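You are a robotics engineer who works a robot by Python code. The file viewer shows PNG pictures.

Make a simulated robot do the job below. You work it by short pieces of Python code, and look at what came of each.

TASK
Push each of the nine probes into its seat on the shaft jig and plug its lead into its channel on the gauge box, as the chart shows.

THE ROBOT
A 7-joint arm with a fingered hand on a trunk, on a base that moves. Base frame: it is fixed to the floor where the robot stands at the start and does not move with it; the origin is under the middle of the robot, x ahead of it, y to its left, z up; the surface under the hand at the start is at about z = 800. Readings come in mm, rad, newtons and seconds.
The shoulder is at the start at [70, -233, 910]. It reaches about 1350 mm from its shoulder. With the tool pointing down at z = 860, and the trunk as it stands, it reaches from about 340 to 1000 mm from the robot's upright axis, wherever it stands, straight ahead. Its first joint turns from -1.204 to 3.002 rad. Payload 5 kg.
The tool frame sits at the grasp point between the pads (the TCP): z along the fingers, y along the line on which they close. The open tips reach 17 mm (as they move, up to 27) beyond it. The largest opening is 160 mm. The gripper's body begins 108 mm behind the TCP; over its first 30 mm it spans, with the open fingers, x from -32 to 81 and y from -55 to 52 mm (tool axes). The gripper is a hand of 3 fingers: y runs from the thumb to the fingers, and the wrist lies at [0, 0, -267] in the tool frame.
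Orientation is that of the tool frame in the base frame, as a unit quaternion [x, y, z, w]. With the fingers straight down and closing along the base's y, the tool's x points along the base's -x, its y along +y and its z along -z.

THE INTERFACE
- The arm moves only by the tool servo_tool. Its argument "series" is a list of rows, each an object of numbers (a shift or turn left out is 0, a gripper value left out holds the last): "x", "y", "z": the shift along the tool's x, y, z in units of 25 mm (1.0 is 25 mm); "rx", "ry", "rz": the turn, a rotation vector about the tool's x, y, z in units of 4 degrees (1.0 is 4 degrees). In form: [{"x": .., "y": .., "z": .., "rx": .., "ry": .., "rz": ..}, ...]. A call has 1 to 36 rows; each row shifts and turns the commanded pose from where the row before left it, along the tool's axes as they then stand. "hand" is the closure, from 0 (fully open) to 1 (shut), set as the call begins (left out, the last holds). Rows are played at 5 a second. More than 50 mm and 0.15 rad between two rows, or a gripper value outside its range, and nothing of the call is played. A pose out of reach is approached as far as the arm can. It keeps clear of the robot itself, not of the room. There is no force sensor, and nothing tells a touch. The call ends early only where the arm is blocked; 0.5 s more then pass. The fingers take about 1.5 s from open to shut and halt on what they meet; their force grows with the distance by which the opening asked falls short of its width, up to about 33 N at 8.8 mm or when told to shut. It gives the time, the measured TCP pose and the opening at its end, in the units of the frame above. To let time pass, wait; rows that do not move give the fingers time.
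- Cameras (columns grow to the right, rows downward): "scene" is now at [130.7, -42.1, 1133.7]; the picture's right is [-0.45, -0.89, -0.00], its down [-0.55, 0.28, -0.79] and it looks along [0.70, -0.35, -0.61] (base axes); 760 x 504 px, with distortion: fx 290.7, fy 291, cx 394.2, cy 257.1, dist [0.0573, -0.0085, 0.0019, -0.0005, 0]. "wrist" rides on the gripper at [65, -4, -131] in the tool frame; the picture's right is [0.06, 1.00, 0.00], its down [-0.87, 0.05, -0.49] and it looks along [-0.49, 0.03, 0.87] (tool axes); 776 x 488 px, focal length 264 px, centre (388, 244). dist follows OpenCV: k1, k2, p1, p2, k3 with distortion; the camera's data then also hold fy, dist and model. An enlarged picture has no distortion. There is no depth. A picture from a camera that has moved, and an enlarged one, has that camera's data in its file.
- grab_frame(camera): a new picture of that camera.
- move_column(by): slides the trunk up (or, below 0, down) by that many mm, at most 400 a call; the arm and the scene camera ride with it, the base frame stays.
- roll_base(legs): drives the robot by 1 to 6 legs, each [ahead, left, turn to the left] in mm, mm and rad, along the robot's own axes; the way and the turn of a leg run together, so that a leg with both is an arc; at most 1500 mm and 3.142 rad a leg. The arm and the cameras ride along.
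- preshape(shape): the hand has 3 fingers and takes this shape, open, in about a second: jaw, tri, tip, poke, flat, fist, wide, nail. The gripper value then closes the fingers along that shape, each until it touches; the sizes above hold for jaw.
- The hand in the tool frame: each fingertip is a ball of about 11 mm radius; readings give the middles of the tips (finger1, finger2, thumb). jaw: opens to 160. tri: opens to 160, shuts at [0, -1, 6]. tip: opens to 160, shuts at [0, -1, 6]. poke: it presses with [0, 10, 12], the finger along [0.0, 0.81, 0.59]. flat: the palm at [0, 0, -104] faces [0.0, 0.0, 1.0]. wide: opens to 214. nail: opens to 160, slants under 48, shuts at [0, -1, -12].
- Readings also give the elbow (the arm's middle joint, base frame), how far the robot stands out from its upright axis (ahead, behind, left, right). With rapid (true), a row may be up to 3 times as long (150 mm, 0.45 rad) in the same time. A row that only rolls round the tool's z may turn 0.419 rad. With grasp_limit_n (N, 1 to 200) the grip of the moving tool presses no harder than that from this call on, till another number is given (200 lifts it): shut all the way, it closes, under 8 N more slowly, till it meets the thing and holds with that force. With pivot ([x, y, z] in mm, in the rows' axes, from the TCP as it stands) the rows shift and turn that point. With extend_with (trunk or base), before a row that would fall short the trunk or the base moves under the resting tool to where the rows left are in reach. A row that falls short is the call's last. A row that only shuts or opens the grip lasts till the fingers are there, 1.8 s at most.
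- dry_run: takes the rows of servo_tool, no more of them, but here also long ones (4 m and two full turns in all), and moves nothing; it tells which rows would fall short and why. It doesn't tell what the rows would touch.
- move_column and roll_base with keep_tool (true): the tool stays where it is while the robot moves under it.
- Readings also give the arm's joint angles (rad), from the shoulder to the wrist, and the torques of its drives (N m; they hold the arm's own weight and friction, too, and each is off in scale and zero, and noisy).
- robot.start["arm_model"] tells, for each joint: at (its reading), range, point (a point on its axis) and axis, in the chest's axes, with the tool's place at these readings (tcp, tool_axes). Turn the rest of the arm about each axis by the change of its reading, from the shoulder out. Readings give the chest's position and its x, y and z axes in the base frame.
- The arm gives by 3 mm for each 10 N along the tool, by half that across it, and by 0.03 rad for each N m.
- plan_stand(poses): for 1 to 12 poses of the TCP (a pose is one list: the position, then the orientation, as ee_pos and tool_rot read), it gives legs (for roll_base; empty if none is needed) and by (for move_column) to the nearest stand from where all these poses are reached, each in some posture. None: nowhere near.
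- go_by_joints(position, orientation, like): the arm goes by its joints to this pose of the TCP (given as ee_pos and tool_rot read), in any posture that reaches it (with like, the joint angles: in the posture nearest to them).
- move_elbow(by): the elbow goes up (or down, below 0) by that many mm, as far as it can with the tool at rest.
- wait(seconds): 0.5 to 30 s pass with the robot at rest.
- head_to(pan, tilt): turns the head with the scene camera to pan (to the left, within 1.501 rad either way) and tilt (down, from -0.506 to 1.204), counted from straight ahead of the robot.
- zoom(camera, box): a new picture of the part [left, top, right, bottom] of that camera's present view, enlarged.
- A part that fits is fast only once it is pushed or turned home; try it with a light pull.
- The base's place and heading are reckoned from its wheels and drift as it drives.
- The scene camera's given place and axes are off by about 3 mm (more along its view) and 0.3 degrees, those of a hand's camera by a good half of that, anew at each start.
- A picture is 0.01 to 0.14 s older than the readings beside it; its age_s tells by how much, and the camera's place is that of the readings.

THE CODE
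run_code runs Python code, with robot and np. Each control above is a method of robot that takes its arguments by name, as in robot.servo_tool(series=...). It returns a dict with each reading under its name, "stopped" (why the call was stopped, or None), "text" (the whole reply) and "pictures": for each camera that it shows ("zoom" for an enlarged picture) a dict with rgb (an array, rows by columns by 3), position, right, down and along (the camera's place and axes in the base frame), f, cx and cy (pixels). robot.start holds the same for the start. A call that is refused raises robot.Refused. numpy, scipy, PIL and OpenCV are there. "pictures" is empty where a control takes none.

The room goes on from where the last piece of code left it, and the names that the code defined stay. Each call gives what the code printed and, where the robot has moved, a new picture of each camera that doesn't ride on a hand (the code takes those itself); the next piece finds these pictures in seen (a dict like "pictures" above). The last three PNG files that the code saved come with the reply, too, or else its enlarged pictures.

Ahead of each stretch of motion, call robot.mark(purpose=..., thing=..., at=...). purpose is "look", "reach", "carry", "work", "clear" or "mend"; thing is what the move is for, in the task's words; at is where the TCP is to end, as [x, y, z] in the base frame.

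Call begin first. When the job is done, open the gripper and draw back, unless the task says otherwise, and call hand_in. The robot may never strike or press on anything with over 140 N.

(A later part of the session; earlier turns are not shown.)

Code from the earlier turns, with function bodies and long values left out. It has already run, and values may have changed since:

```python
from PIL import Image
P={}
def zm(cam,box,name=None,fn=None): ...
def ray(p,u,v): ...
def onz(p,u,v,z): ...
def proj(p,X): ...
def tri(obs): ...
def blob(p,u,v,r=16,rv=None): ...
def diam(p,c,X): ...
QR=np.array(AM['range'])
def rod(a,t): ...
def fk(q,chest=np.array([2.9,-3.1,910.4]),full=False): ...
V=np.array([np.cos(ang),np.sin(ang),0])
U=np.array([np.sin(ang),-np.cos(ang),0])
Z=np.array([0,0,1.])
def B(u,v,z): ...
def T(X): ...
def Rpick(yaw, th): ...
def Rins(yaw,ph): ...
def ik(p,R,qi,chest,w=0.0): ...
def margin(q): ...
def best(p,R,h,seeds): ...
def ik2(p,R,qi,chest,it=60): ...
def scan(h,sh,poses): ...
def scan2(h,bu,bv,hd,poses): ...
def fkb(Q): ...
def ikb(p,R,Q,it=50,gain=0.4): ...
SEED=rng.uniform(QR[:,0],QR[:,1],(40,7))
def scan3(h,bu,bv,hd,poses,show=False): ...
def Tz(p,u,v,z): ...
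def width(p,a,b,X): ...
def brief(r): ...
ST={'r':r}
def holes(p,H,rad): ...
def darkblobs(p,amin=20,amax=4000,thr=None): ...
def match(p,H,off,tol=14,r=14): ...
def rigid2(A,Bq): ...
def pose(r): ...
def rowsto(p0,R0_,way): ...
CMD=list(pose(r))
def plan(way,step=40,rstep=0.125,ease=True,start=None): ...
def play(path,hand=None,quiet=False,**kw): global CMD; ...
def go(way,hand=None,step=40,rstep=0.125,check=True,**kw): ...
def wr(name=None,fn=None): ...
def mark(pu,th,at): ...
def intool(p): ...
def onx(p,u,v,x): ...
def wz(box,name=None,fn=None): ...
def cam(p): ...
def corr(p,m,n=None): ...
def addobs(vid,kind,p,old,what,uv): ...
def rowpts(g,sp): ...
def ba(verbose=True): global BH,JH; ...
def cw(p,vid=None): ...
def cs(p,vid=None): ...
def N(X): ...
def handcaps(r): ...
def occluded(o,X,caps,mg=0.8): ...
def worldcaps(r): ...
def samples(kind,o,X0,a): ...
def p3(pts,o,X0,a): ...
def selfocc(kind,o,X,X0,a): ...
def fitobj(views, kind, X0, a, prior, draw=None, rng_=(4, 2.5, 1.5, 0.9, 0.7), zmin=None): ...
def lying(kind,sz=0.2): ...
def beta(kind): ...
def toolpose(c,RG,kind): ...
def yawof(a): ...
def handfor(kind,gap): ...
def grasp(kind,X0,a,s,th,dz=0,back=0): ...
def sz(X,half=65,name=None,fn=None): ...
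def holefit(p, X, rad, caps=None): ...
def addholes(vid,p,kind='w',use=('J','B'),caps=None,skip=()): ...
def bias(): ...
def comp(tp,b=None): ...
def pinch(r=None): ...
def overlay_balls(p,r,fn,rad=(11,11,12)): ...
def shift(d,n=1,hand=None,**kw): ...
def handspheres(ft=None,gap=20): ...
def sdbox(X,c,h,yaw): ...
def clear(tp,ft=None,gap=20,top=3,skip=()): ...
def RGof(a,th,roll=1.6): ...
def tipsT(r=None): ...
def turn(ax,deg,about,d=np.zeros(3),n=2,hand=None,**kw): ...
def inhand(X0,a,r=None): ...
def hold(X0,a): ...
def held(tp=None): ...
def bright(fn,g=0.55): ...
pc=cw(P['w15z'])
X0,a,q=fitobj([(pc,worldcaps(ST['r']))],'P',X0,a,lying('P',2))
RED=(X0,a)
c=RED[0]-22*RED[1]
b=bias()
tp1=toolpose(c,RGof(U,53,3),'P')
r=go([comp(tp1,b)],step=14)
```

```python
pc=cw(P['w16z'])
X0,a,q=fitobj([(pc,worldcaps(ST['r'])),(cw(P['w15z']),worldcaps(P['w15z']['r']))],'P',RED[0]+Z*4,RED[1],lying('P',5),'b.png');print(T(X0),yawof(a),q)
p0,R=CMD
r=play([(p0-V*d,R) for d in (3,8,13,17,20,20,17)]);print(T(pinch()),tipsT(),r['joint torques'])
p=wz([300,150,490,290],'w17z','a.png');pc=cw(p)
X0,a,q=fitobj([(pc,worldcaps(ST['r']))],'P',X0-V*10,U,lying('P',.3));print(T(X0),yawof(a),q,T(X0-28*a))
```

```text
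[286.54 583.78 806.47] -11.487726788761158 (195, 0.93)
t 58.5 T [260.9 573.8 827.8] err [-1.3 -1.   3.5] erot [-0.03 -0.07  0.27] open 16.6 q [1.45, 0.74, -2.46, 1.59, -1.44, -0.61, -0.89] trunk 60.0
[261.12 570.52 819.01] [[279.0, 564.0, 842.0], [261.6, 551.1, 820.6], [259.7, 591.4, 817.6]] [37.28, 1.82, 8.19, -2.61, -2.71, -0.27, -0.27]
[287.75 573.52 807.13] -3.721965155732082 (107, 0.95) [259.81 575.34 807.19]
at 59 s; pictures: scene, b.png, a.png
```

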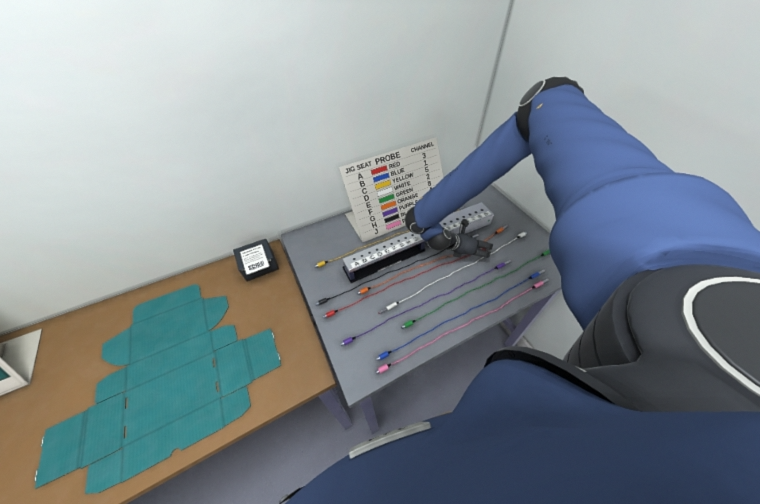

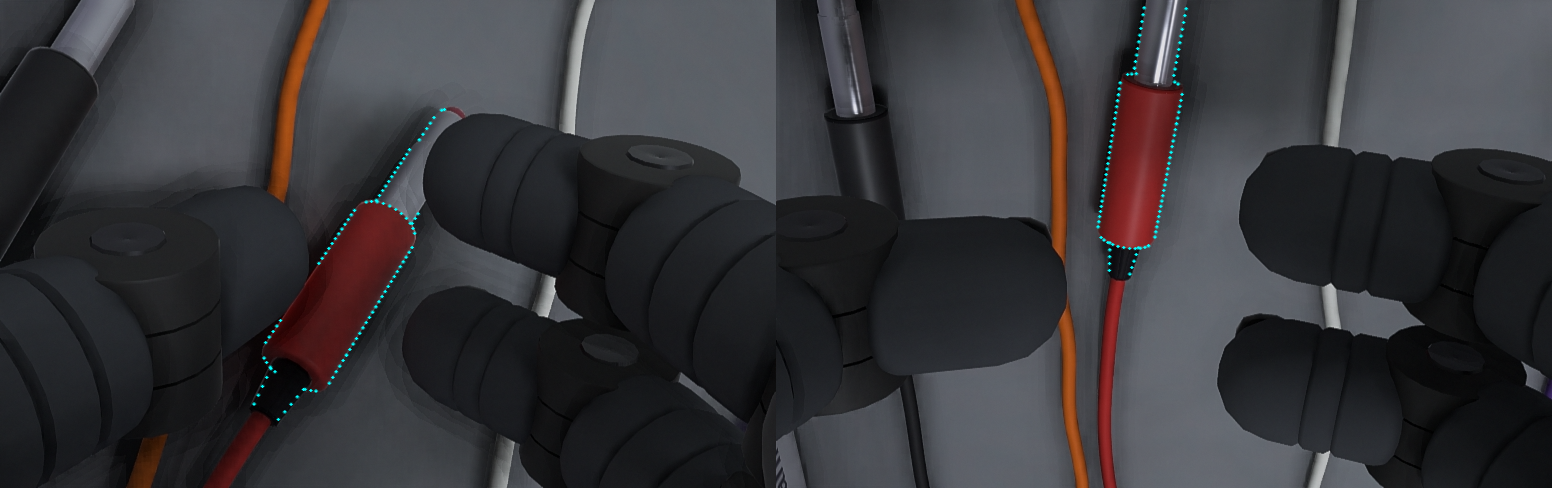

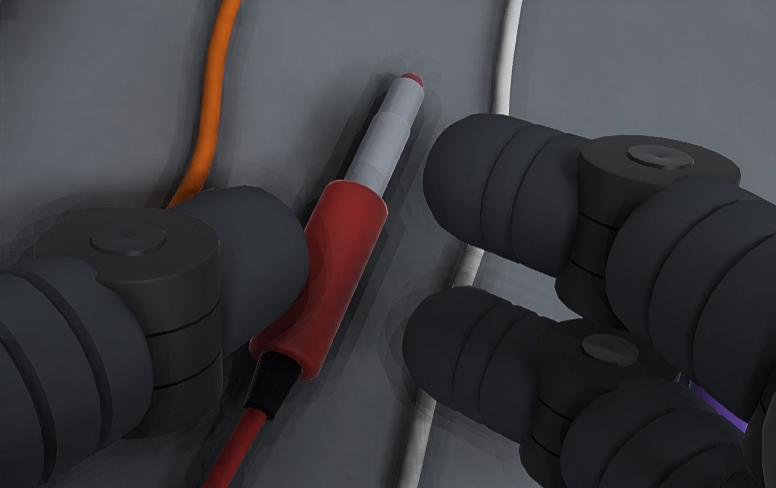

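```python
RED=(X0,a)
c=RED[0]-28*RED[1];c[2]=813.0
b=bias();tp=toolpose(c,RGof(RED[1],53,3),'P')
r=play([comp((tp[0]+Z*4,tp[1]),b),comp((tp[0]+Z*1,tp[1]),b),comp(tp,b)]);print(T(pinch()),tipsT(),r['joint torques'])
r=shift(-Z*1.8,2,hand=1-10.5/160);print(T(pinch()),tipsT(),r['joint torques'],r['fingertips'])
p=wz([300,150,490,290],'w18z','a.png');pc=cw(p)
X0,a,q=fitobj([(pc,worldcaps(ST['r']))],'P',*RED,lying('P',.5));print(T(X0),yawof(a),q,T(X0-28*a),inhand(X0,a))
```

```text
t 59.6 T [261.8 579.7 823.5] err [0.7 0.2 5.2] erot [0.38 0.04 0.3 ] open 16.5 q [1.44, 0.72, -2.44, 1.53, -1.46, -0.56, -0.87] trunk 60.0
[261.84 576.56 814.68] [[279.3, 568.7, 837.6], [262.2, 556.4, 815.8], [261.2, 595.9, 813.6]] [32.05, 2.48, 6.48, -0.51, -0.54, 1.08, -0.43]
t 60.7 T [261.4 579.  821.9] err [ 0.4 -0.6  5.4] erot [-0.09  0.09  0.42] open 8.0 q [1.43, 0.72, -2.44, 1.52, -1.45, -0.56, -0.88] trunk 60.0
[261.48 575.72 813.11] [[276.6, 574.1, 834.0], [259.9, 559.8, 813.7], [261.4, 588.9, 815.3]] [33.51, 1.95, 6.64, -1.87, -0.78, 0.54, -0.33] [[15.0, 12.1, 5.1], [-14.8, 13.7, 5.3], [-0.3, -11.5, 3.1]]
[286.62 573.26 806.41] -3.980788397645336 (48, 1.0) [258.69 575.2  806.53] s 25.3 off n -6.6 e 0.4 phi 36.9 skew 0.4
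at 61 s; pictures: scene, a.png
```

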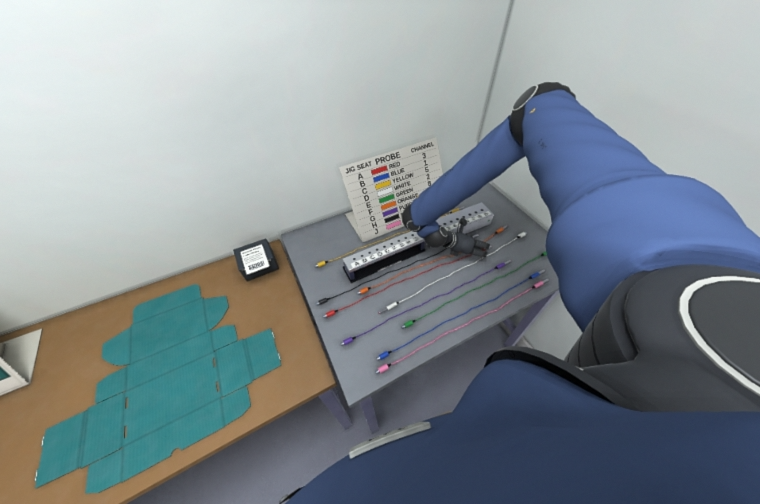

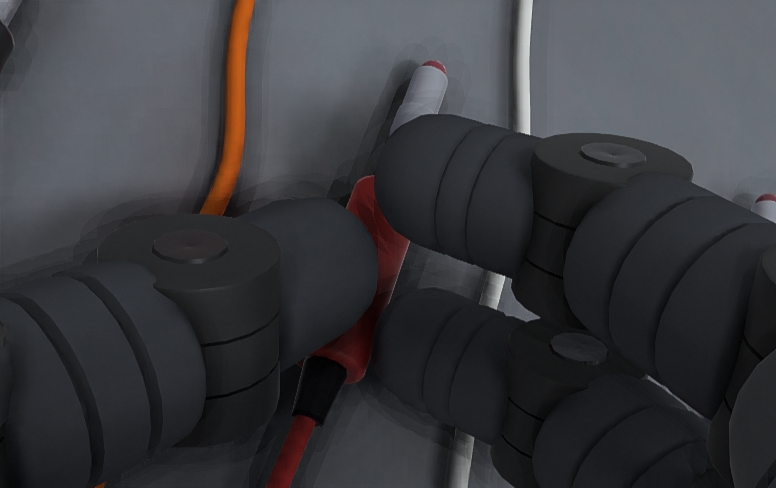

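```python
RED=(X0,a)
pt,Rt=pose(ST['r']);thumb=pt+Rt@np.array(ST['r']['fingertips'][2])
r=turn(RED[1],5.5,thumb,d=Z*1.3-V*1.0-RED[1]*1.5,hand=1-14.5/160);print(T(pinch()),tipsT(),r['joint torques'],r['fingertips'])
r=shift(np.zeros(3),1,hand=1-9/160,grasp_limit_n=6);print(T(pinch()),tipsT(),r['joint torques'],r['fingertips'])
p=wz([300,150,490,290],'w19z','a.png');pc=cw(p)
X0,a,q=fitobj([(pc,worldcaps(ST['r']))],'P',*RED,lying('P',.5));print(T(X0),yawof(a),q,T(X0-28*a),inhand(X0,a))
```

```text
t 61.6 T [260.4 578.7 822.1] err [0.8 0.1 5.2] erot [-0.36 -0.37  0.26] open 13.7 q [1.43, 0.73, -2.44, 1.56, -1.45, -0.62, -0.78] trunk 60.0
[260.53 576.25 813.05] [[275.6, 570.0, 834.9], [258.7, 558.1, 812.7], [260.4, 591.5, 815.8]] [33.4, 2.7, 7.43, -0.53, -0.66, 0.74, -0.12] [[14.9, 15.0, 4.8], [-15.4, 15.9, 4.9], [0.0, -13.9, 3.4]]
t 62.5 T [259.8 578.3 821.6] err [ 0.2 -0.2  4.7] erot [-0.36 -0.37  0.26] open 10.2 q [1.43, 0.73, -2.44, 1.56, -1.45, -0.62, -0.78] trunk 60.0
[259.91 575.92 812.55] [[274.6, 572.3, 833.9], [258.3, 559.3, 811.8], [259.5, 590.2, 815.8]] [33.74, 1.18, 7.69, -0.75, -0.28, 0.61, -0.06] [[15.3, 12.3, 4.8], [-15.0, 14.4, 5.2], [-0.1, -12.9, 2.9]]
[287.24 572.65 807.41] -4.083699803508463 (51, 0.98) [259.31 574.64 807.36] s 27.5 off n -5.1 e 1.5 phi 36.8 skew 0.3
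at 63 s; pictures: scene, a.png
```

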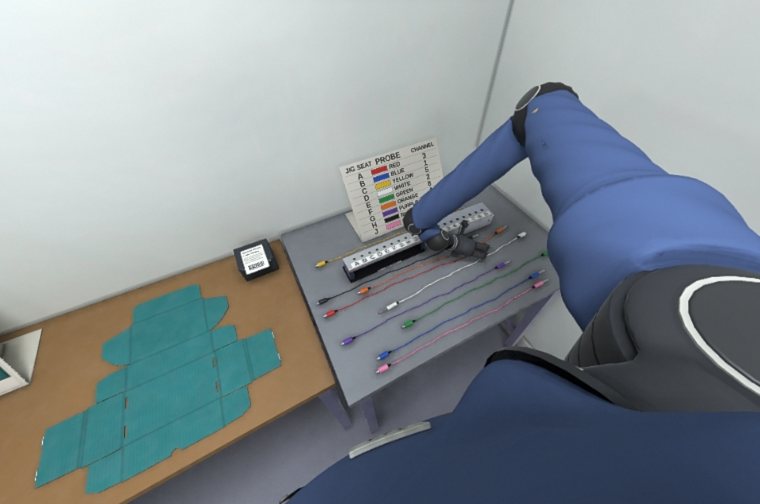

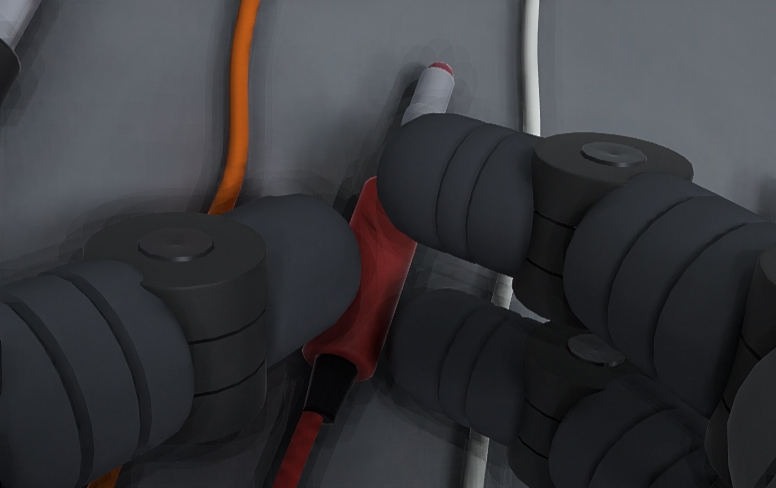

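```python
RED=(X0,a);hold(X0,a)
r=play([(CMD[0]+Z*h,CMD[1]) for h in (0,0,1,3,7,13,20)],hand=1.0,grasp_limit_n=6);print(r['fingertips'],r['joint torques'])
p=wz([300,150,490,290],'w20z','a.png')
```

```text
t 64.7 T [259.7 577.3 839.5] err [ 0.1 -1.3  2.6] erot [-0.19 -0.12  0.15] open 0.0 q [1.46, 0.74, -2.44, 1.59, -1.47, -0.62, -0.77] trunk 60.0
[[14.4, 6.3, 6.1], [-15.0, 7.5, 6.3], [-0.4, -6.5, 4.3]] [37.57, 1.34, 7.8, -2.32, -2.71, -0.21, -0.25]
at 65 s; pictures: scene, a.png
```

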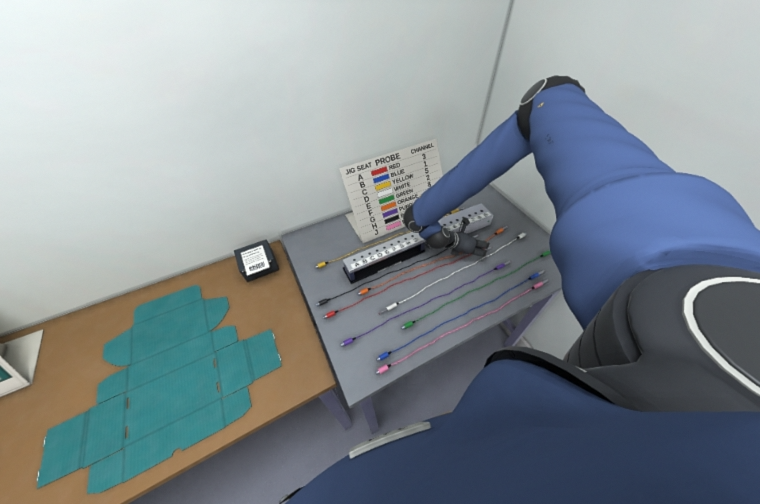

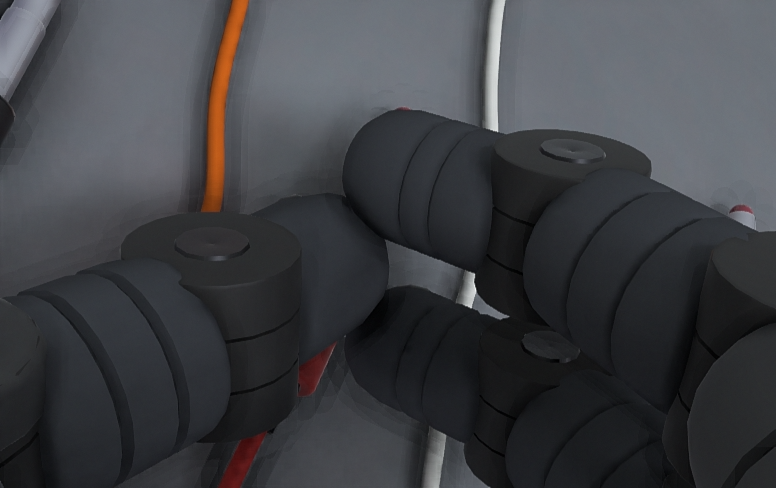

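```python
def ctool(p):
    q=cw(p);q['r']=p['r'];return intool(q)
wt=ctool(P['w15z'])
for x in(11,13):
    print('thumb k1',onx(wt,38,225,x),'f1 k1',onx(wt,735,171,15+x),'f2 k1',onx(wt,680,357,-15+x))
for z in(-2,0,2,4): print(z,'thumb nail',onz(wt,266,223,z),onz(wt,243,218,z),'f2 nail',onz(wt,470,317,z),onz(wt,461,330,z))
wt=ctool(P['w5z'])
print('tip mode k1',onx(wt,132,240,12),onx(wt,655,156,27),onx(wt,608,348,-3),P['w5z']['r']['fingertips'])
def crop(p,box,fn,k=4,g=0.5):
    c=p['rgb'][box[1]:box[3],box[0]:box[2]];c=np.clip((c/255.)**g*300,0,255).astype(np.uint8);Image.fromarray(c).resize((c.shape[1]*k,c.shape[0]*k),Image.BICUBIC).save(fn)
crop(P['w15z'],[100,180,560,470],'a.png',2);crop(P['s15'],[270,110,470,370],'b.png',4,0.7)
z=P['w13z'];crop(z,[200,130,480,380],'c.png',3)
```

```text
thumb k1 [ 11.   -48.18 -17.98] f1 k1 [ 26.    48.54 -20.47] f2 k1 [ -4.    47.94 -20.77]
thumb k1 [ 13.   -46.44 -22.17] f1 k1 [ 28.    45.94 -26.16] f2 k1 [ -2.    46.5  -23.96]
-2 thumb nail [  6.   -17.39  -2.  ] [  6.67 -21.13  -2.  ] f2 nail [-9.77 17.99 -2.  ] [-12.51  16.71  -2.  ]
0 thumb nail [  5.08 -17.63   0.  ] [  5.76 -21.44   0.  ] f2 nail [-10.93  18.3    0.  ] [-13.71  16.99   0.  ]
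2 thumb nail [  4.17 -17.88   2.  ] [  4.86 -21.74   2.  ] f2 nail [-12.09  18.61   2.  ] [-14.91  17.28   2.  ]
4 thumb nail [  3.26 -18.12   4.  ] [  3.96 -22.05   4.  ] f2 nail [-13.25  18.91   4.  ] [-16.11  17.57   4.  ]
tip mode k1 [ 12.   -32.11 -15.49] [ 27.    37.56 -12.06] [ -3.    37.04 -11.94] [[14.9, 18.2, 5.6], [-16.0, 18.5, 6.0], [0.3, -19.9, 5.6]]
at 65 s; pictures: a.png, b.png, c.png
```

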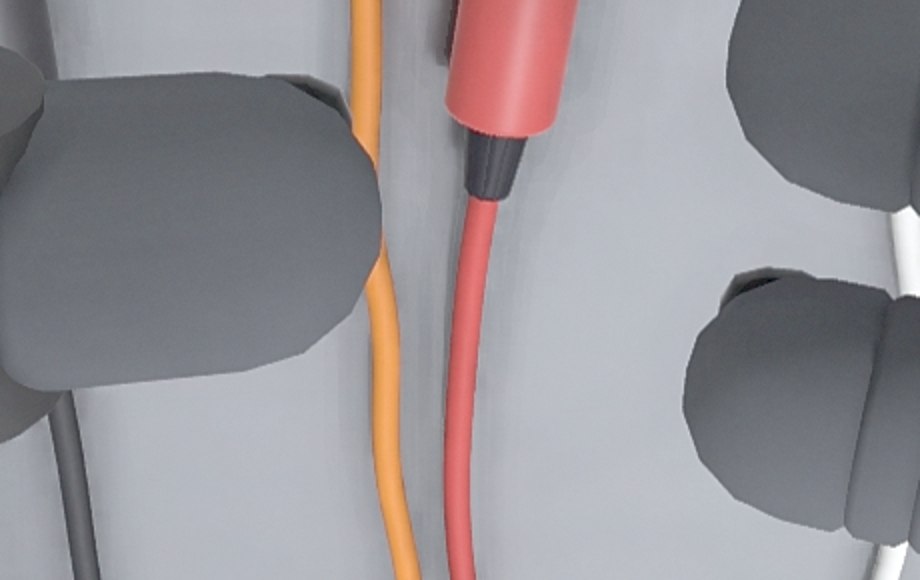

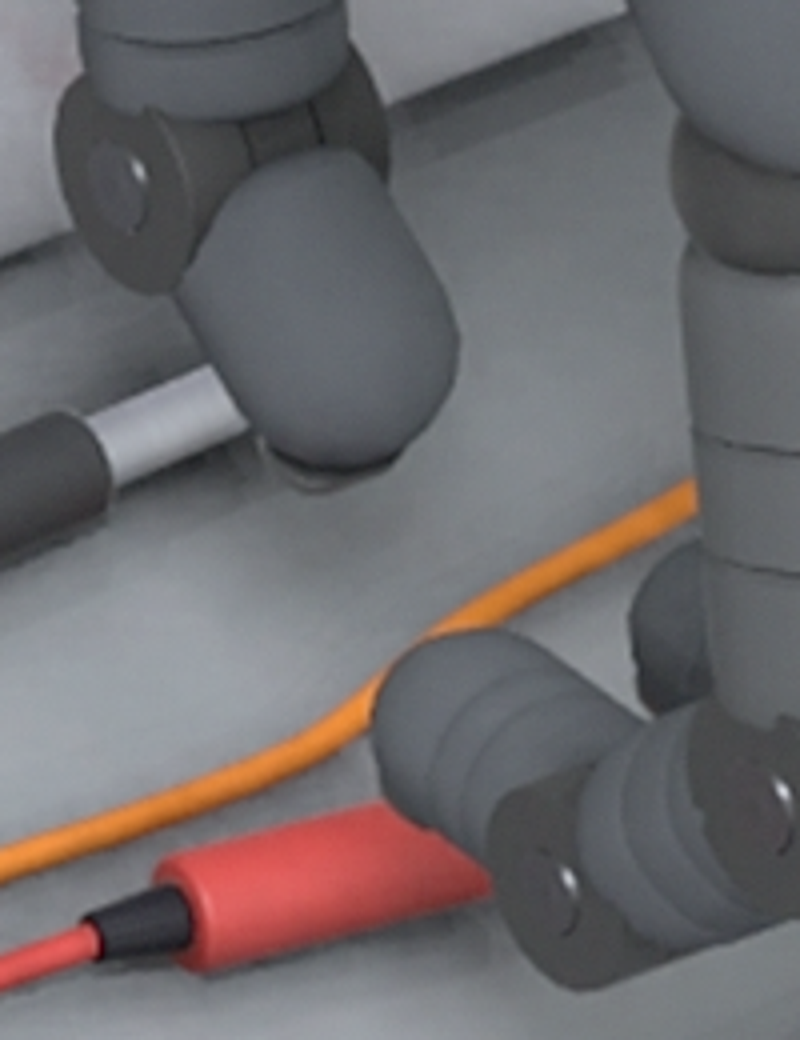

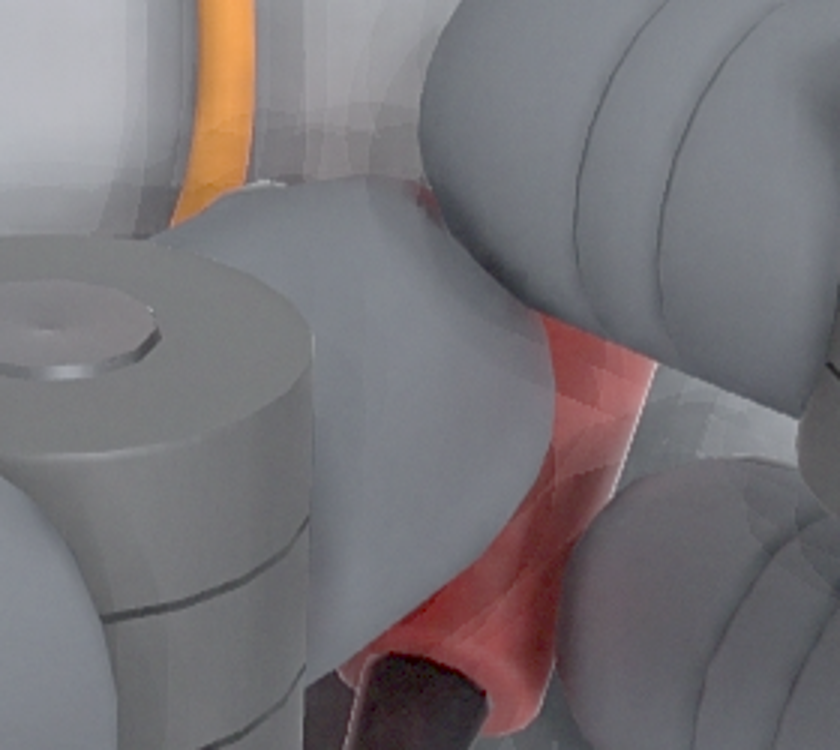

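```python
def dry(way):
    return robot.dry_run(series=rowsto(CMD[0],CMD[1],way))['text']
c=RED[0]-28*RED[1];c[2]=813
for th in(60,65,70):
    tp=toolpose(c,RGof(RED[1],th,0),'P');print(th,clear(tp),dry([(tp[0]+Z*20,tp[1]),tp]))
    Rz=rod(Z,-0.354);base=np.array([120.8,409.5,1490.])
    Q,ok,pts=ikb(Rz.T@(tp[0]-base),Rz.T@tp[1],np.r_[SEED,[ST['r']['joint angles']]])
    m=np.minimum(Q-QR[:,0],QR[:,1]-Q)[:,:6].min(1);m[~ok]=-1;i=m.argmax();print(m[i].round(2),Q[i].round(2),T(Rz@pts[i,3]+base).round(),'| near',m[-1].round(2),Q[-1].round(2))
```

```text
60 [(2.7, 'table', 'thd'), (27.9, 'box', 'thk2'), (55.0, 'jig', 'palm')] every row is in reach
fingertips at the last pose, as now bent (base frame): [[450.0, -452.0, 836.0], [442.0, -434.0, 813.0], [459.0, -444.0, 820.0]]
0.21 [ 0.3  -0.19  0.57  1.51  1.2  -0.27  0.88] [-277.  239.  971.] | near -1.0 [ 1.4   0.61 -2.53  1.46 -1.47 -0.54 -0.74]
65 [(0.8, 'table', 'thk1'), (27.9, 'box', 'thk2'), (50.3, 'jig', 'wrist')] would fall short: row 1, 2 (row 1: joint 3, 5 at its end (1 is at the shoulder); short by 5.0 mm and 0.14 rad; another posture of the arm reaches the last pose; with extend_with the robot looks for a place from which the rows are in reach)
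fingertips at the last pose, as now bent (base frame): [[451.0, -450.0, 837.0], [442.0, -434.0, 813.0], [460.0, -443.0, 820.0]]
0.22 [ 0.29 -0.18  0.55  1.47  1.19 -0.19  0.94] [-276.  230.  968.] | near -1.0 [ 1.37  0.53 -2.57  1.41 -1.47 -0.5  -0.67]
70 [(-1.4, 'table', 'thk1'), (27.8, 'box', 'thk2'), (40.0, 'jig', 'wrist')] would fall short: row 1, 2 (row 1: joint 3, 5 at its end (1 is at the shoulder); short by 6.0 mm and 0.227 rad; another posture of the arm reaches the last pose; with extend_with the robot looks for a place from which the rows are in reach)
fingertips at the last pose, as now bent (base frame): [[452.0, -448.0, 838.0], [442.0, -434.0, 813.0], [460.0, -443.0, 820.0]]
0.22 [ 0.27 -0.18  0.53  1.43  1.18 -0.09  0.99] [-276.  224.  966.] | near -1.0 [ 1.34  0.47 -2.57  1.35 -1.47 -0.47 -0.63]
at 65 s; pictures: scene
```

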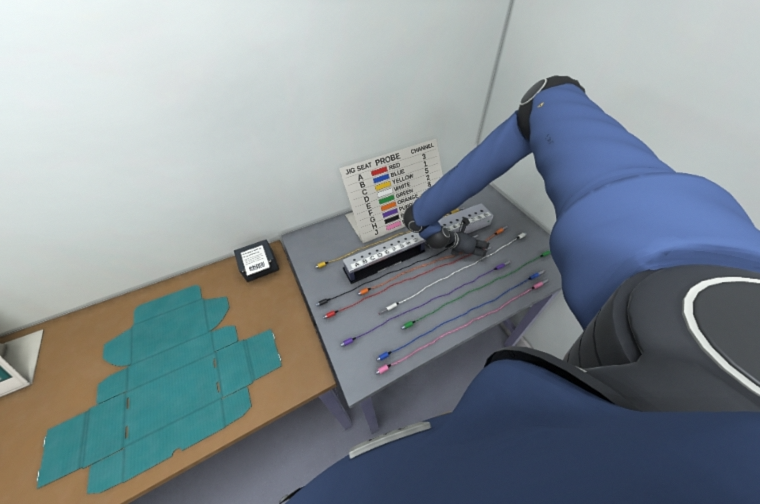

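```python
c=RED[0]-28*RED[1];c[2]=830
r=go([comp(toolpose(c,RGof(RED[1],58.5,-3),'P'))],hand=1-14/160,step=14,rstep=0.05,grasp_limit_n=200);print(tipsT(),r['joint torques'])
p=wz([300,150,490,290],'w21z','a.png');pc=cw(p)
X0,a,q=fitobj([(pc,worldcaps(ST['r']))],'P',*RED,lying('P',.3),'b.png');print(T(X0),yawof(a),q,T(X0-28*a))
```

```text
t 66.3 T [258.6 578.6 836.6] err [ 0.3 -0.7  0.5] erot [0.31 0.8  0.17] open 13.5 q [1.46, 0.63, -2.56, 1.52, -1.47, -0.5, -0.77] trunk 60.0
[[274.6, 569.2, 851.9], [258.3, 555.3, 829.6], [259.0, 594.7, 826.5]] [40.27, 0.42, 5.97, -3.27, -3.12, -0.3, -0.25]
[285.98 572.84 807.11] -8.105225861318173 (103, 0.92) [258.26 576.79 807.14]
at 66 s; pictures: scene, a.png, b.png
```

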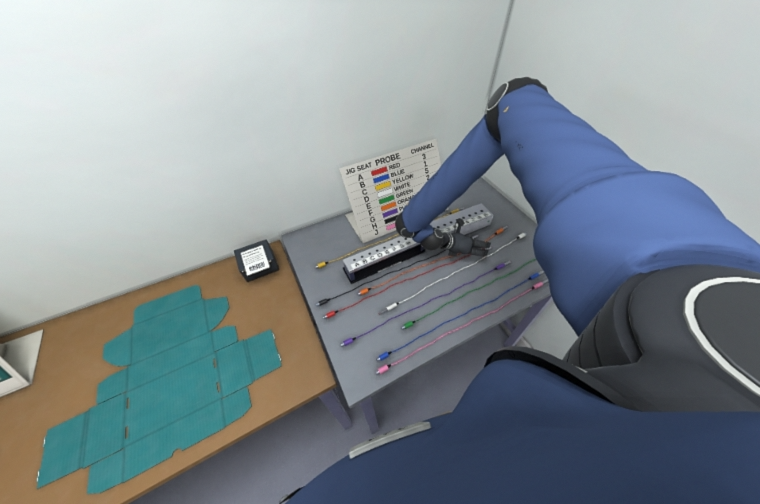

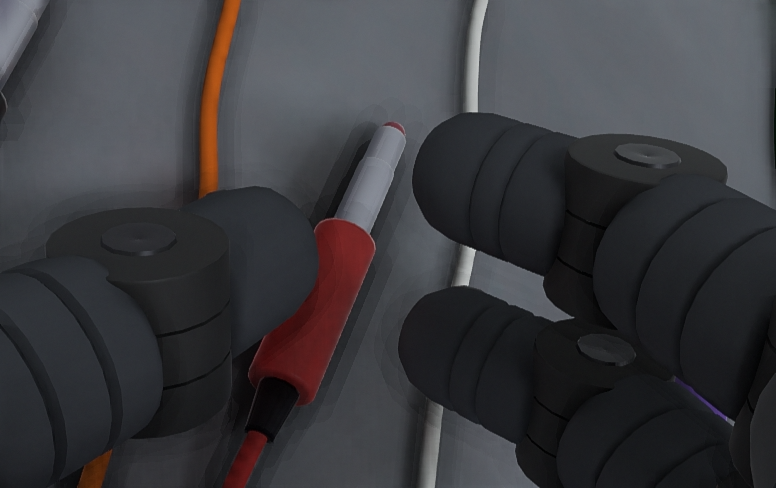

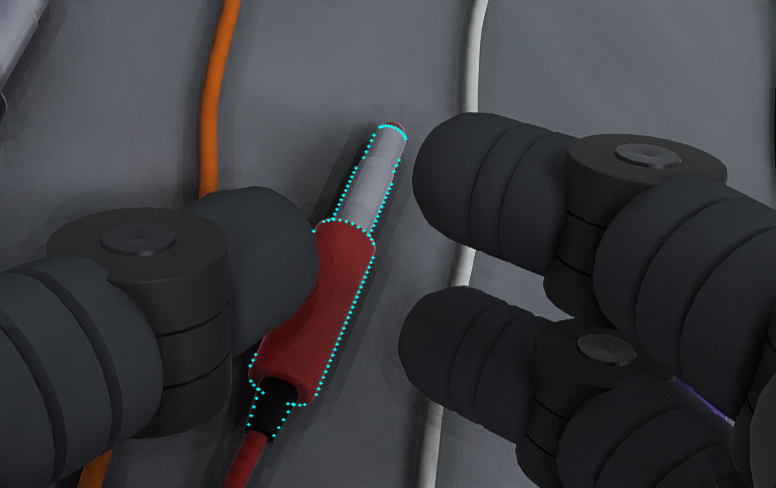

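```python
def RGof(a,th,roll=0):
    ah=np.array([a[0],a[1],0]);ah/=np.linalg.norm(ah);return rod(ah,-np.radians(roll))@Rpick(yawof(a),th)
RED=(X0,a)
c=RED[0]-27*RED[1]-V*0.8;c[2]=815.5
b=(B(0.3,-0.7,2.5),np.eye(3))
r=go([comp(toolpose(c,RGof(RED[1],57.5,-3),'P'),b)],step=7,rstep=0.05);print(T(pinch()),tipsT(),r['joint torques'])
```

```text
t 67.6 T [257.9 578.4 825.2] err [-0.4 -0.5  3.2] erot [ 0.11 -0.06  0.08] open 13.5 q [1.44, 0.62, -2.54, 1.5, -1.47, -0.5, -0.66] trunk 60.0
[258.56 576.04 816.16] [[273.0, 566.5, 839.6], [256.1, 556.0, 816.0], [259.6, 595.4, 816.8]] [40.63, 2.78, 5.44, -2.79, -2.91, -0.33, -0.34]
at 68 s; pictures: scene
```

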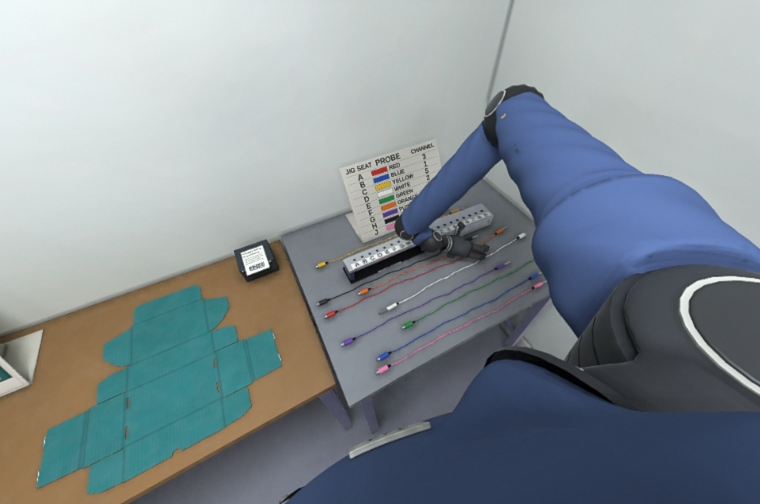

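```python
r=shift(-Z*2.5,1);print(T(pinch()),tipsT(),r['joint torques'],r['fingertips'])
p=wz([300,150,490,290],'w22z','a.png');pc=cw(p)
X0,a,q=fitobj([(pc,worldcaps(ST['r']))],'P',*RED,lying('P',.5));print(T(X0),yawof(a),q,T(X0-28*a),inhand(X0,a))
```

```text
t 68.1 T [257.8 579.2 822.1] err [-0.5  0.3  2.6] erot [ 0.11 -0.06  0.08] open 13.5 q [1.43, 0.62, -2.54, 1.49, -1.47, -0.5, -0.66] trunk 60.0
[258.48 576.86 813.06] [[272.9, 567.3, 836.5], [256.0, 556.8, 812.9], [259.5, 596.2, 813.7]] [40.19, 2.24, 5.26, -2.71, -3.02, -0.24, -0.24] [[15.6, 17.3, 6.0], [-15.3, 18.1, 5.4], [-0.4, -18.5, 4.4]]
[286.12 573.55 807.25] -8.105165924195969 (98, 0.95) [258.4  577.5  807.34] s 27.9 off n -5.7 e -0.3 phi 32.3 skew 0.1
at 68 s; pictures: scene, a.png
```

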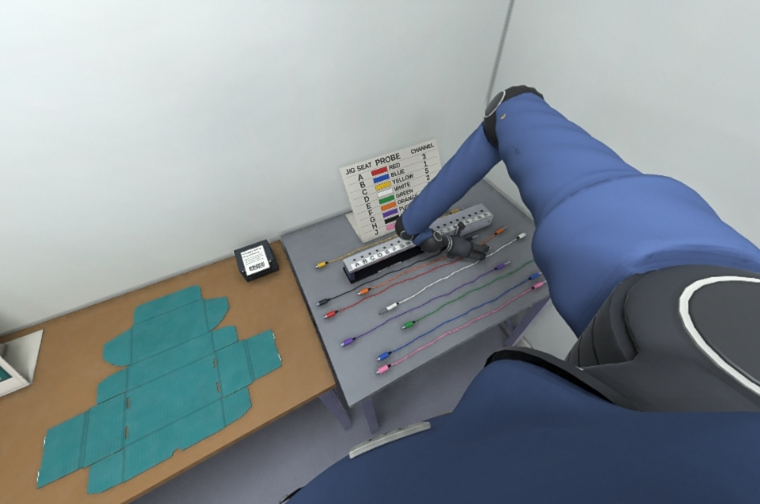

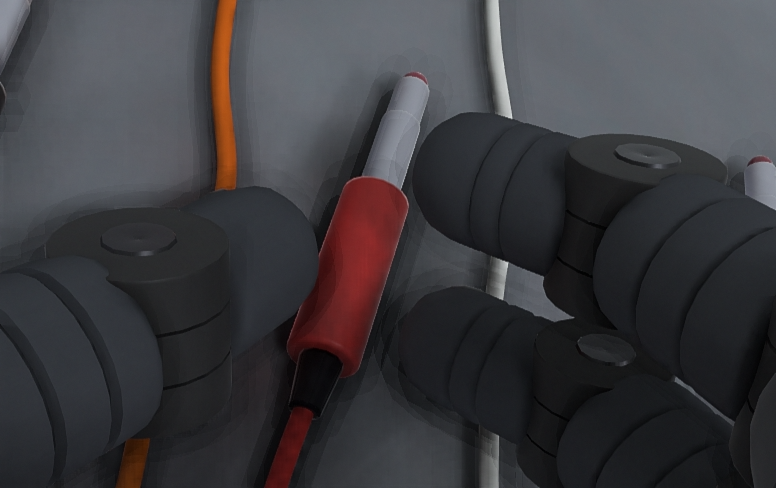

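```python
RED=(X0,a)
r=shift(np.zeros(3),1,hand=1.0,grasp_limit_n=5);print(T(pinch()),tipsT(),r['joint torques'],r['fingertips'])
p=wz([300,150,490,290],'w23z','a.png');pc=cw(p)
X0,a,q=fitobj([(pc,worldcaps(ST['r']))],'P',*RED,lying('P',.5));print(T(X0),yawof(a),q,T(X0-28*a),inhand(X0,a))
```

```text
t 69.2 T [259.2 579.4 822.7] err [0.9 0.5 3.2] erot [-0.15 -0.01  0.03] open 0.5 q [1.43, 0.62, -2.54, 1.49, -1.47, -0.5, -0.66] trunk 60.0
[259.89 577.01 813.67] [[272.6, 577.2, 833.1], [258.2, 561.8, 811.1], [262.0, 588.0, 817.0]] [39.52, 1.67, 6.11, -3.1, -2.07, -0.32, -0.11] [[14.6, 6.7, 5.8], [-15.3, 12.9, 7.0], [-0.3, -9.6, 4.6]]
[286.4  572.22 806.8 ] -7.997511094041347 (28, 0.93) [258.68 576.12 806.86] s 26.9 off n -6.8 e 1.4 phi 32.3 skew -0.1
at 69 s; pictures: scene, a.png
```

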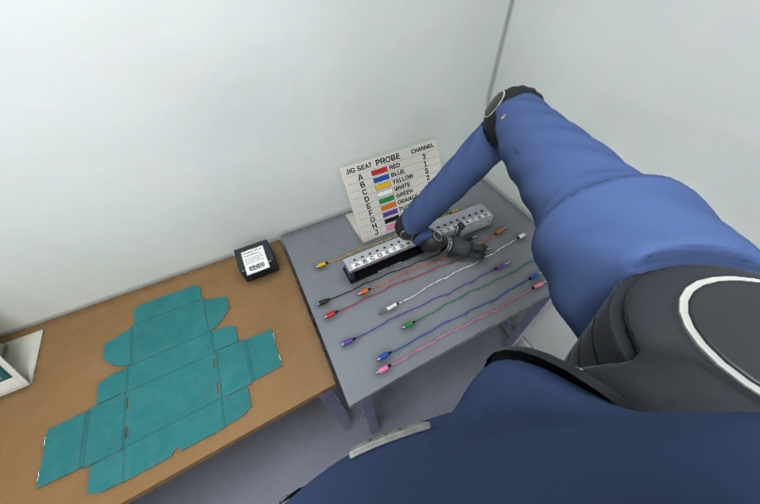

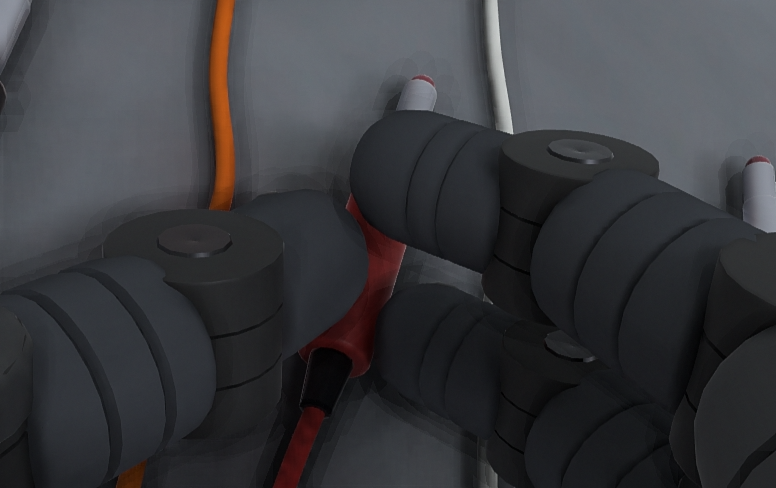

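```python
RED=(X0,a);hold(X0,a)
r=play([(CMD[0]+Z*h,CMD[1]) for h in (5,13)]);print(tipsT(),r['fingertips'],r['joint torques'])
p=wz([300,150,490,290],'w24z','a.png')
```

```text
t 70.1 T [258.  578.5 834.7] err [-0.3 -0.5  2.2] erot [ 0.2  -0.1   0.13] open 0.1 q [1.46, 0.62, -2.55, 1.52, -1.47, -0.49, -0.65] trunk 60.0
[[271.5, 576.8, 845.1], [255.2, 566.1, 822.4], [261.1, 585.4, 829.8]] [[14.8, 6.1, 5.9], [-15.1, 7.6, 5.3], [0.0, -7.8, 4.6]] [39.77, 1.5, 5.36, -3.12, -3.14, -0.14, -0.24]
at 70 s; pictures: scene, a.png
```

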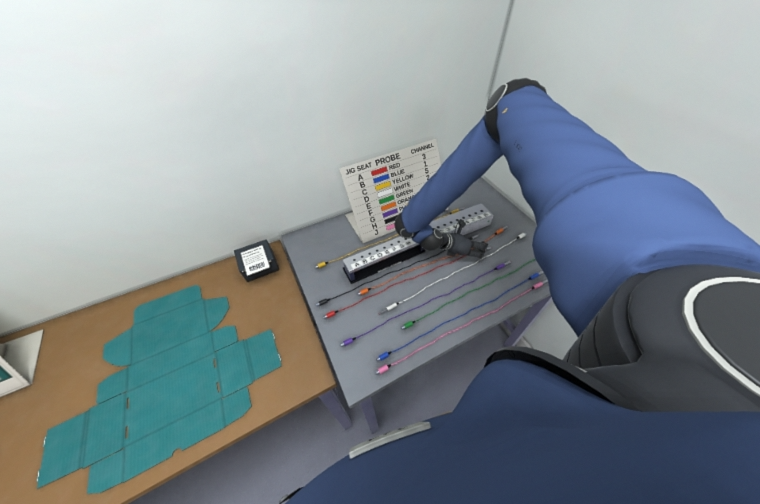

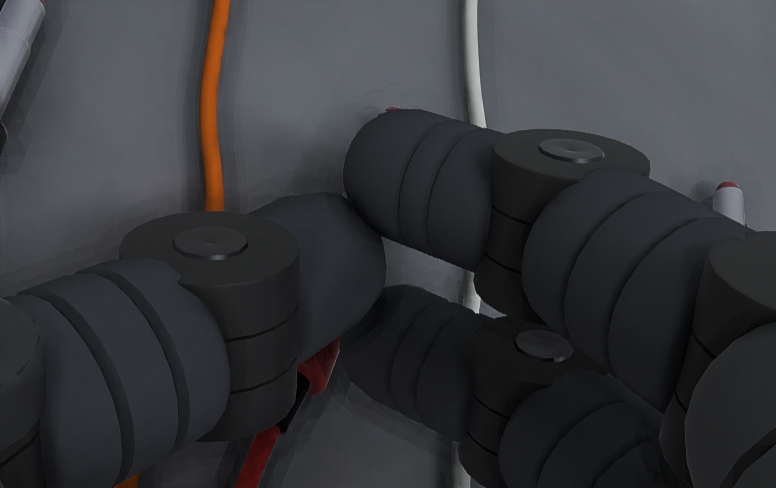

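```python
def Rin(yaw):
    # upright hand, tool x towards the lead, yaw = direction of the tip
    return Rpick(yaw+180,0)
mark('mend','red probe',B(268,575,804))
way=[(B(255,572,870),Rpick(-25,35)),(B(262,570,905),Rpick(-80,0)),(B(266,572,905),Rin(-8))]
print(dry(way))
r=go(way,hand=0.5,grasp_limit_n=200,step=30,rstep=0.14)
r=robot.preshape(shape='nail');ST['r']=r
r=go([(B(267,574,880),Rin(-8)),(B(267,574,845),Rin(-8))],hand=1-23/160,step=8);print(r['fingertips'],r['opening'],r['joint torques'])
p=wz([270,150,510,300],'w25z','a.png');wr('w25','b.png')
```

```text
every row is in reach
fingertips at the last pose, as now bent (base frame): [[460.0, -434.0, 902.0], [446.0, -461.0, 902.0], [440.0, -441.0, 904.0]]
t 76.3 T [265.3 571.9 908.1] err [-0.7 -0.1  3.1] erot [-0.25  0.06  0.  ] open 80.3 q [1.53, 1.34, -2.0, 1.66, -1.11, -0.06, 2.01] trunk 60.0
t 79.6 T [267.6 572.3 847.9] err [ 0.6 -1.7  2.9] erot [-0.25  0.06  0.26] open 27.6 q [1.43, 1.29, -2.02, 1.59, -0.99, -0.05, 1.99] trunk 60.0
[[15.0, 21.1, -12.6], [-14.8, 21.1, -12.6], [0.7, -28.1, -13.0]] 27.6 [25.53, 5.47, 15.41, -1.77, 0.07, 0.12, -0.21]
at 80 s; pictures: scene, a.png, b.png
```

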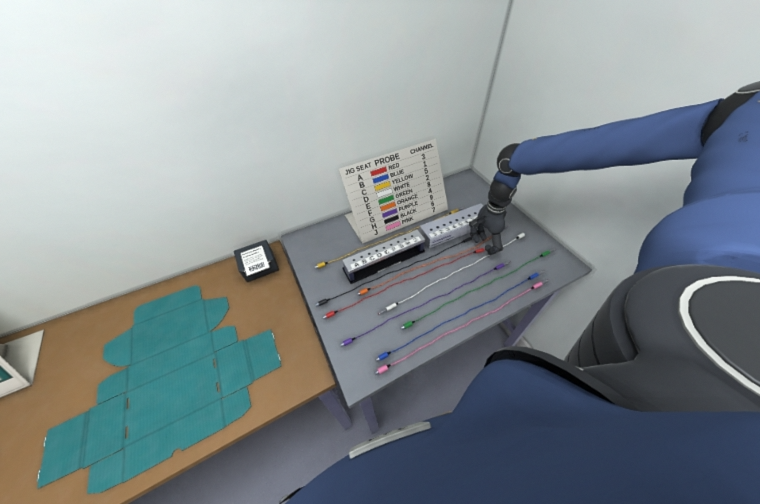

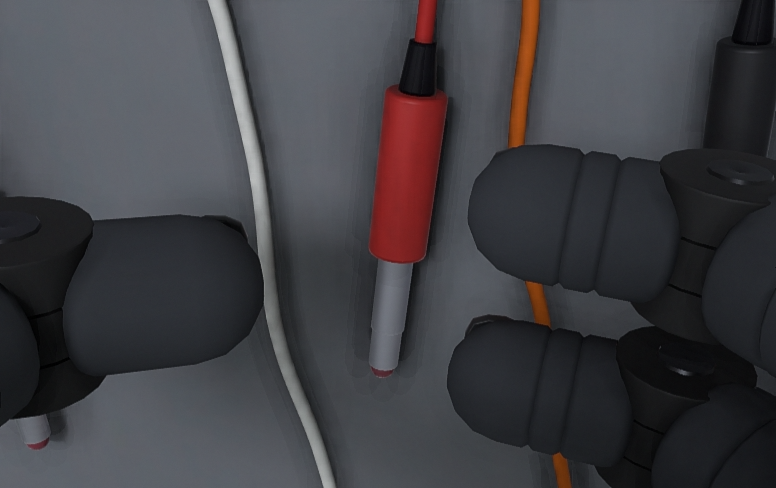

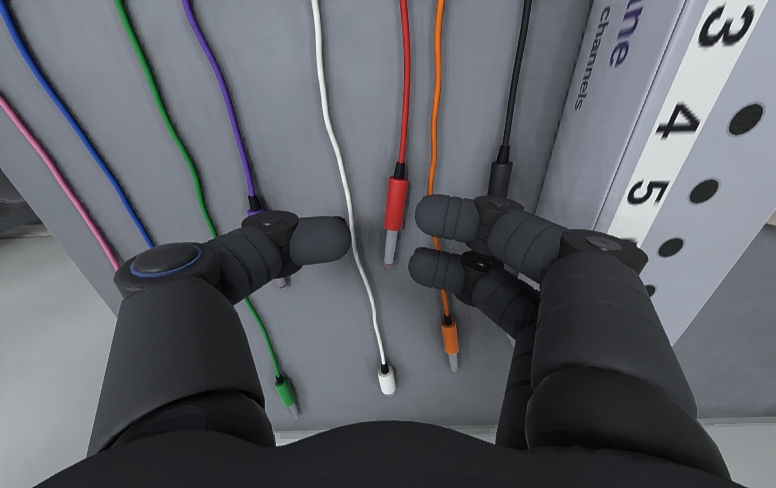

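```python
p=wz([600,70,776,310],'w25b');addholes('w25',p,use=('B',),caps=worldcaps(ST['r']));ba()
pc=cw(P['w25z'],'w25');X0=onz(pc,398,255,807);a=X0-onz(pc,416,95,807)
X0,a,q=fitobj([(pc,worldcaps(ST['r']))],'P',X0,a,lying('P',.3),'b.png');print(T(X0),yawof(a),q)
print(T(fitobj([(pc,worldcaps(ST['r'])),(cw(P['w21z']),worldcaps(P['w21z']['r']))],'P',X0,a,lying('P',5))[0]))
RED=(X0,a)
c=X0-19*a;c[2]=807
r=go([comp((c,Rin(yawof(a))),(B(0,-0.5,2.7),np.eye(3)))],step=12);print(tipsT(),r['fingertips'],r['joint torques'])
p=wz([300,160,490,300],'w26z','a.png')
```

```text
B [(3, [-2.3, -3.0], 5.65), (4, [-2.7, -2.8], 5.65), (5, [-3.1, -2.9], 5.64)]
cost 8.0 228 mw [0.9  0.69 0.39] [-0.11 -0.04  0.1 ] 0.0023 ms [-0.17 -3.22  1.34] [ 0.15 -0.08  0.07] -0.0002
jig [-80.21 720.73 878.36  -0.01] [0.59 0.78 1.41] box [251.89 719.   860.39  -0.05] [0.61 0.47 1.38] sp 29.949 0.057 sd mw [0.49 0.5  1.32]
[285.73 574.35 806.83] -10.14415470562654 (128, 0.95)
[281.73 574.35 814.07]
t 81.1 T [266.  577.6 807.9] err [-1.1 -0.6  3.6] erot [ 0.09 -0.07  0.2 ] open 22.8 q [1.36, 1.25, -2.02, 1.53, -0.92, -0.05, 2.03] trunk 60.0
[[254.8, 601.0, 820.5], [284.2, 595.8, 820.6], [261.9, 555.6, 821.3]] [[15.0, 21.1, -12.6], [-14.8, 21.1, -12.6], [0.2, -22.4, -13.4]] [25.71, 8.81, 14.87, -2.5, 0.11, 0.15, -0.21]
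at 81 s; pictures: scene, b.png, a.png
```

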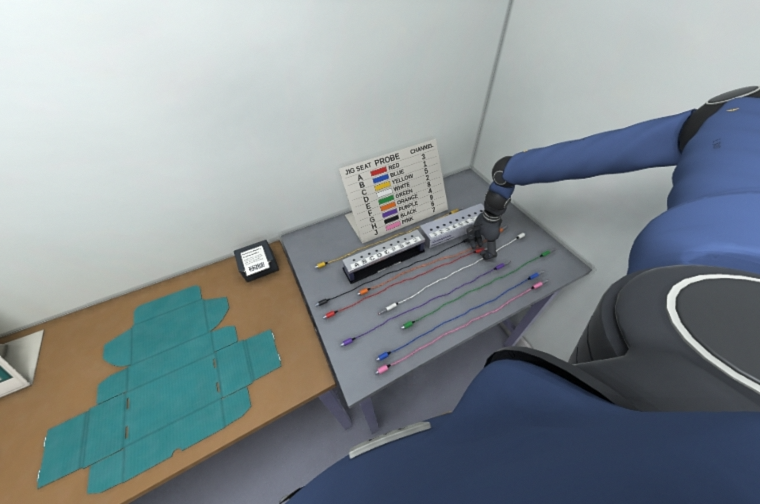

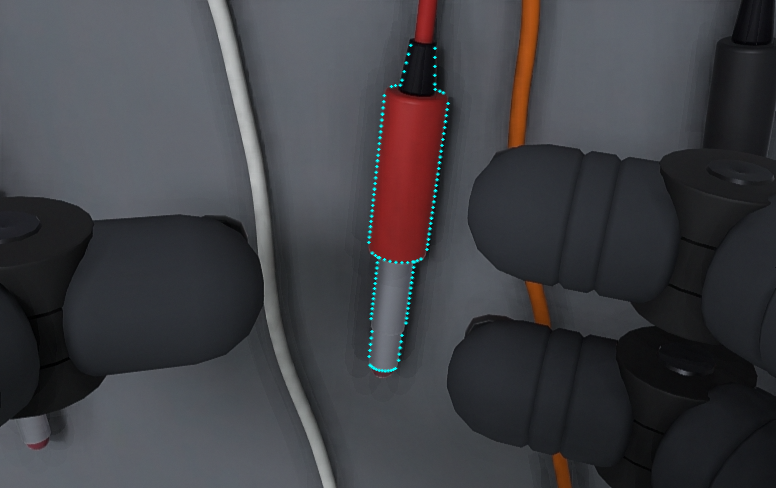

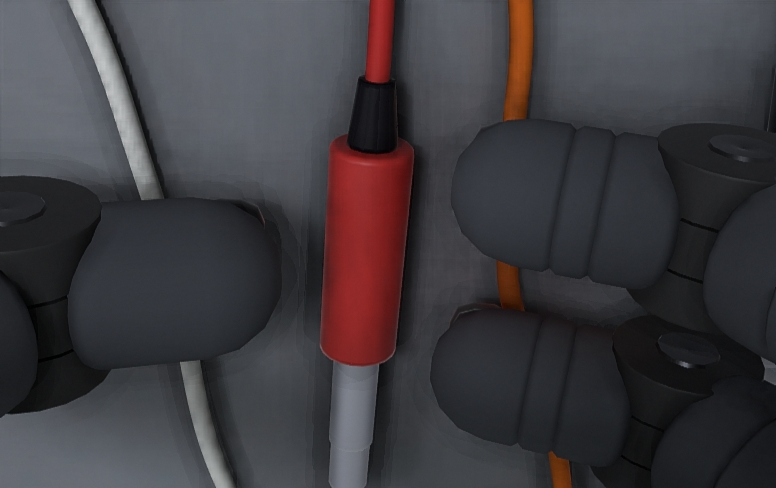

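```python
r=shift(-Z*5+U*0.5,2);print(tipsT(),r['fingertips'],r['joint torques'])
p=wz([300,160,490,300],'w27z','a.png')
```

```text
t 81.7 T [268.1 577.7 801.2] err [ 0.5 -0.5  1.9] erot [ 0.09 -0.07  0.2 ] open 22.8 q [1.35, 1.24, -2.02, 1.52, -0.91, -0.05, 2.02] trunk 60.0
[[256.9, 601.1, 813.8], [286.3, 595.9, 813.9], [264.0, 555.7, 814.6]] [[15.0, 21.1, -12.6], [-14.8, 21.1, -12.6], [0.2, -22.4, -13.4]] [26.62, 9.5, 14.4, -2.11, 0.08, 0.11, -0.29]
at 82 s; pictures: scene, a.png
```

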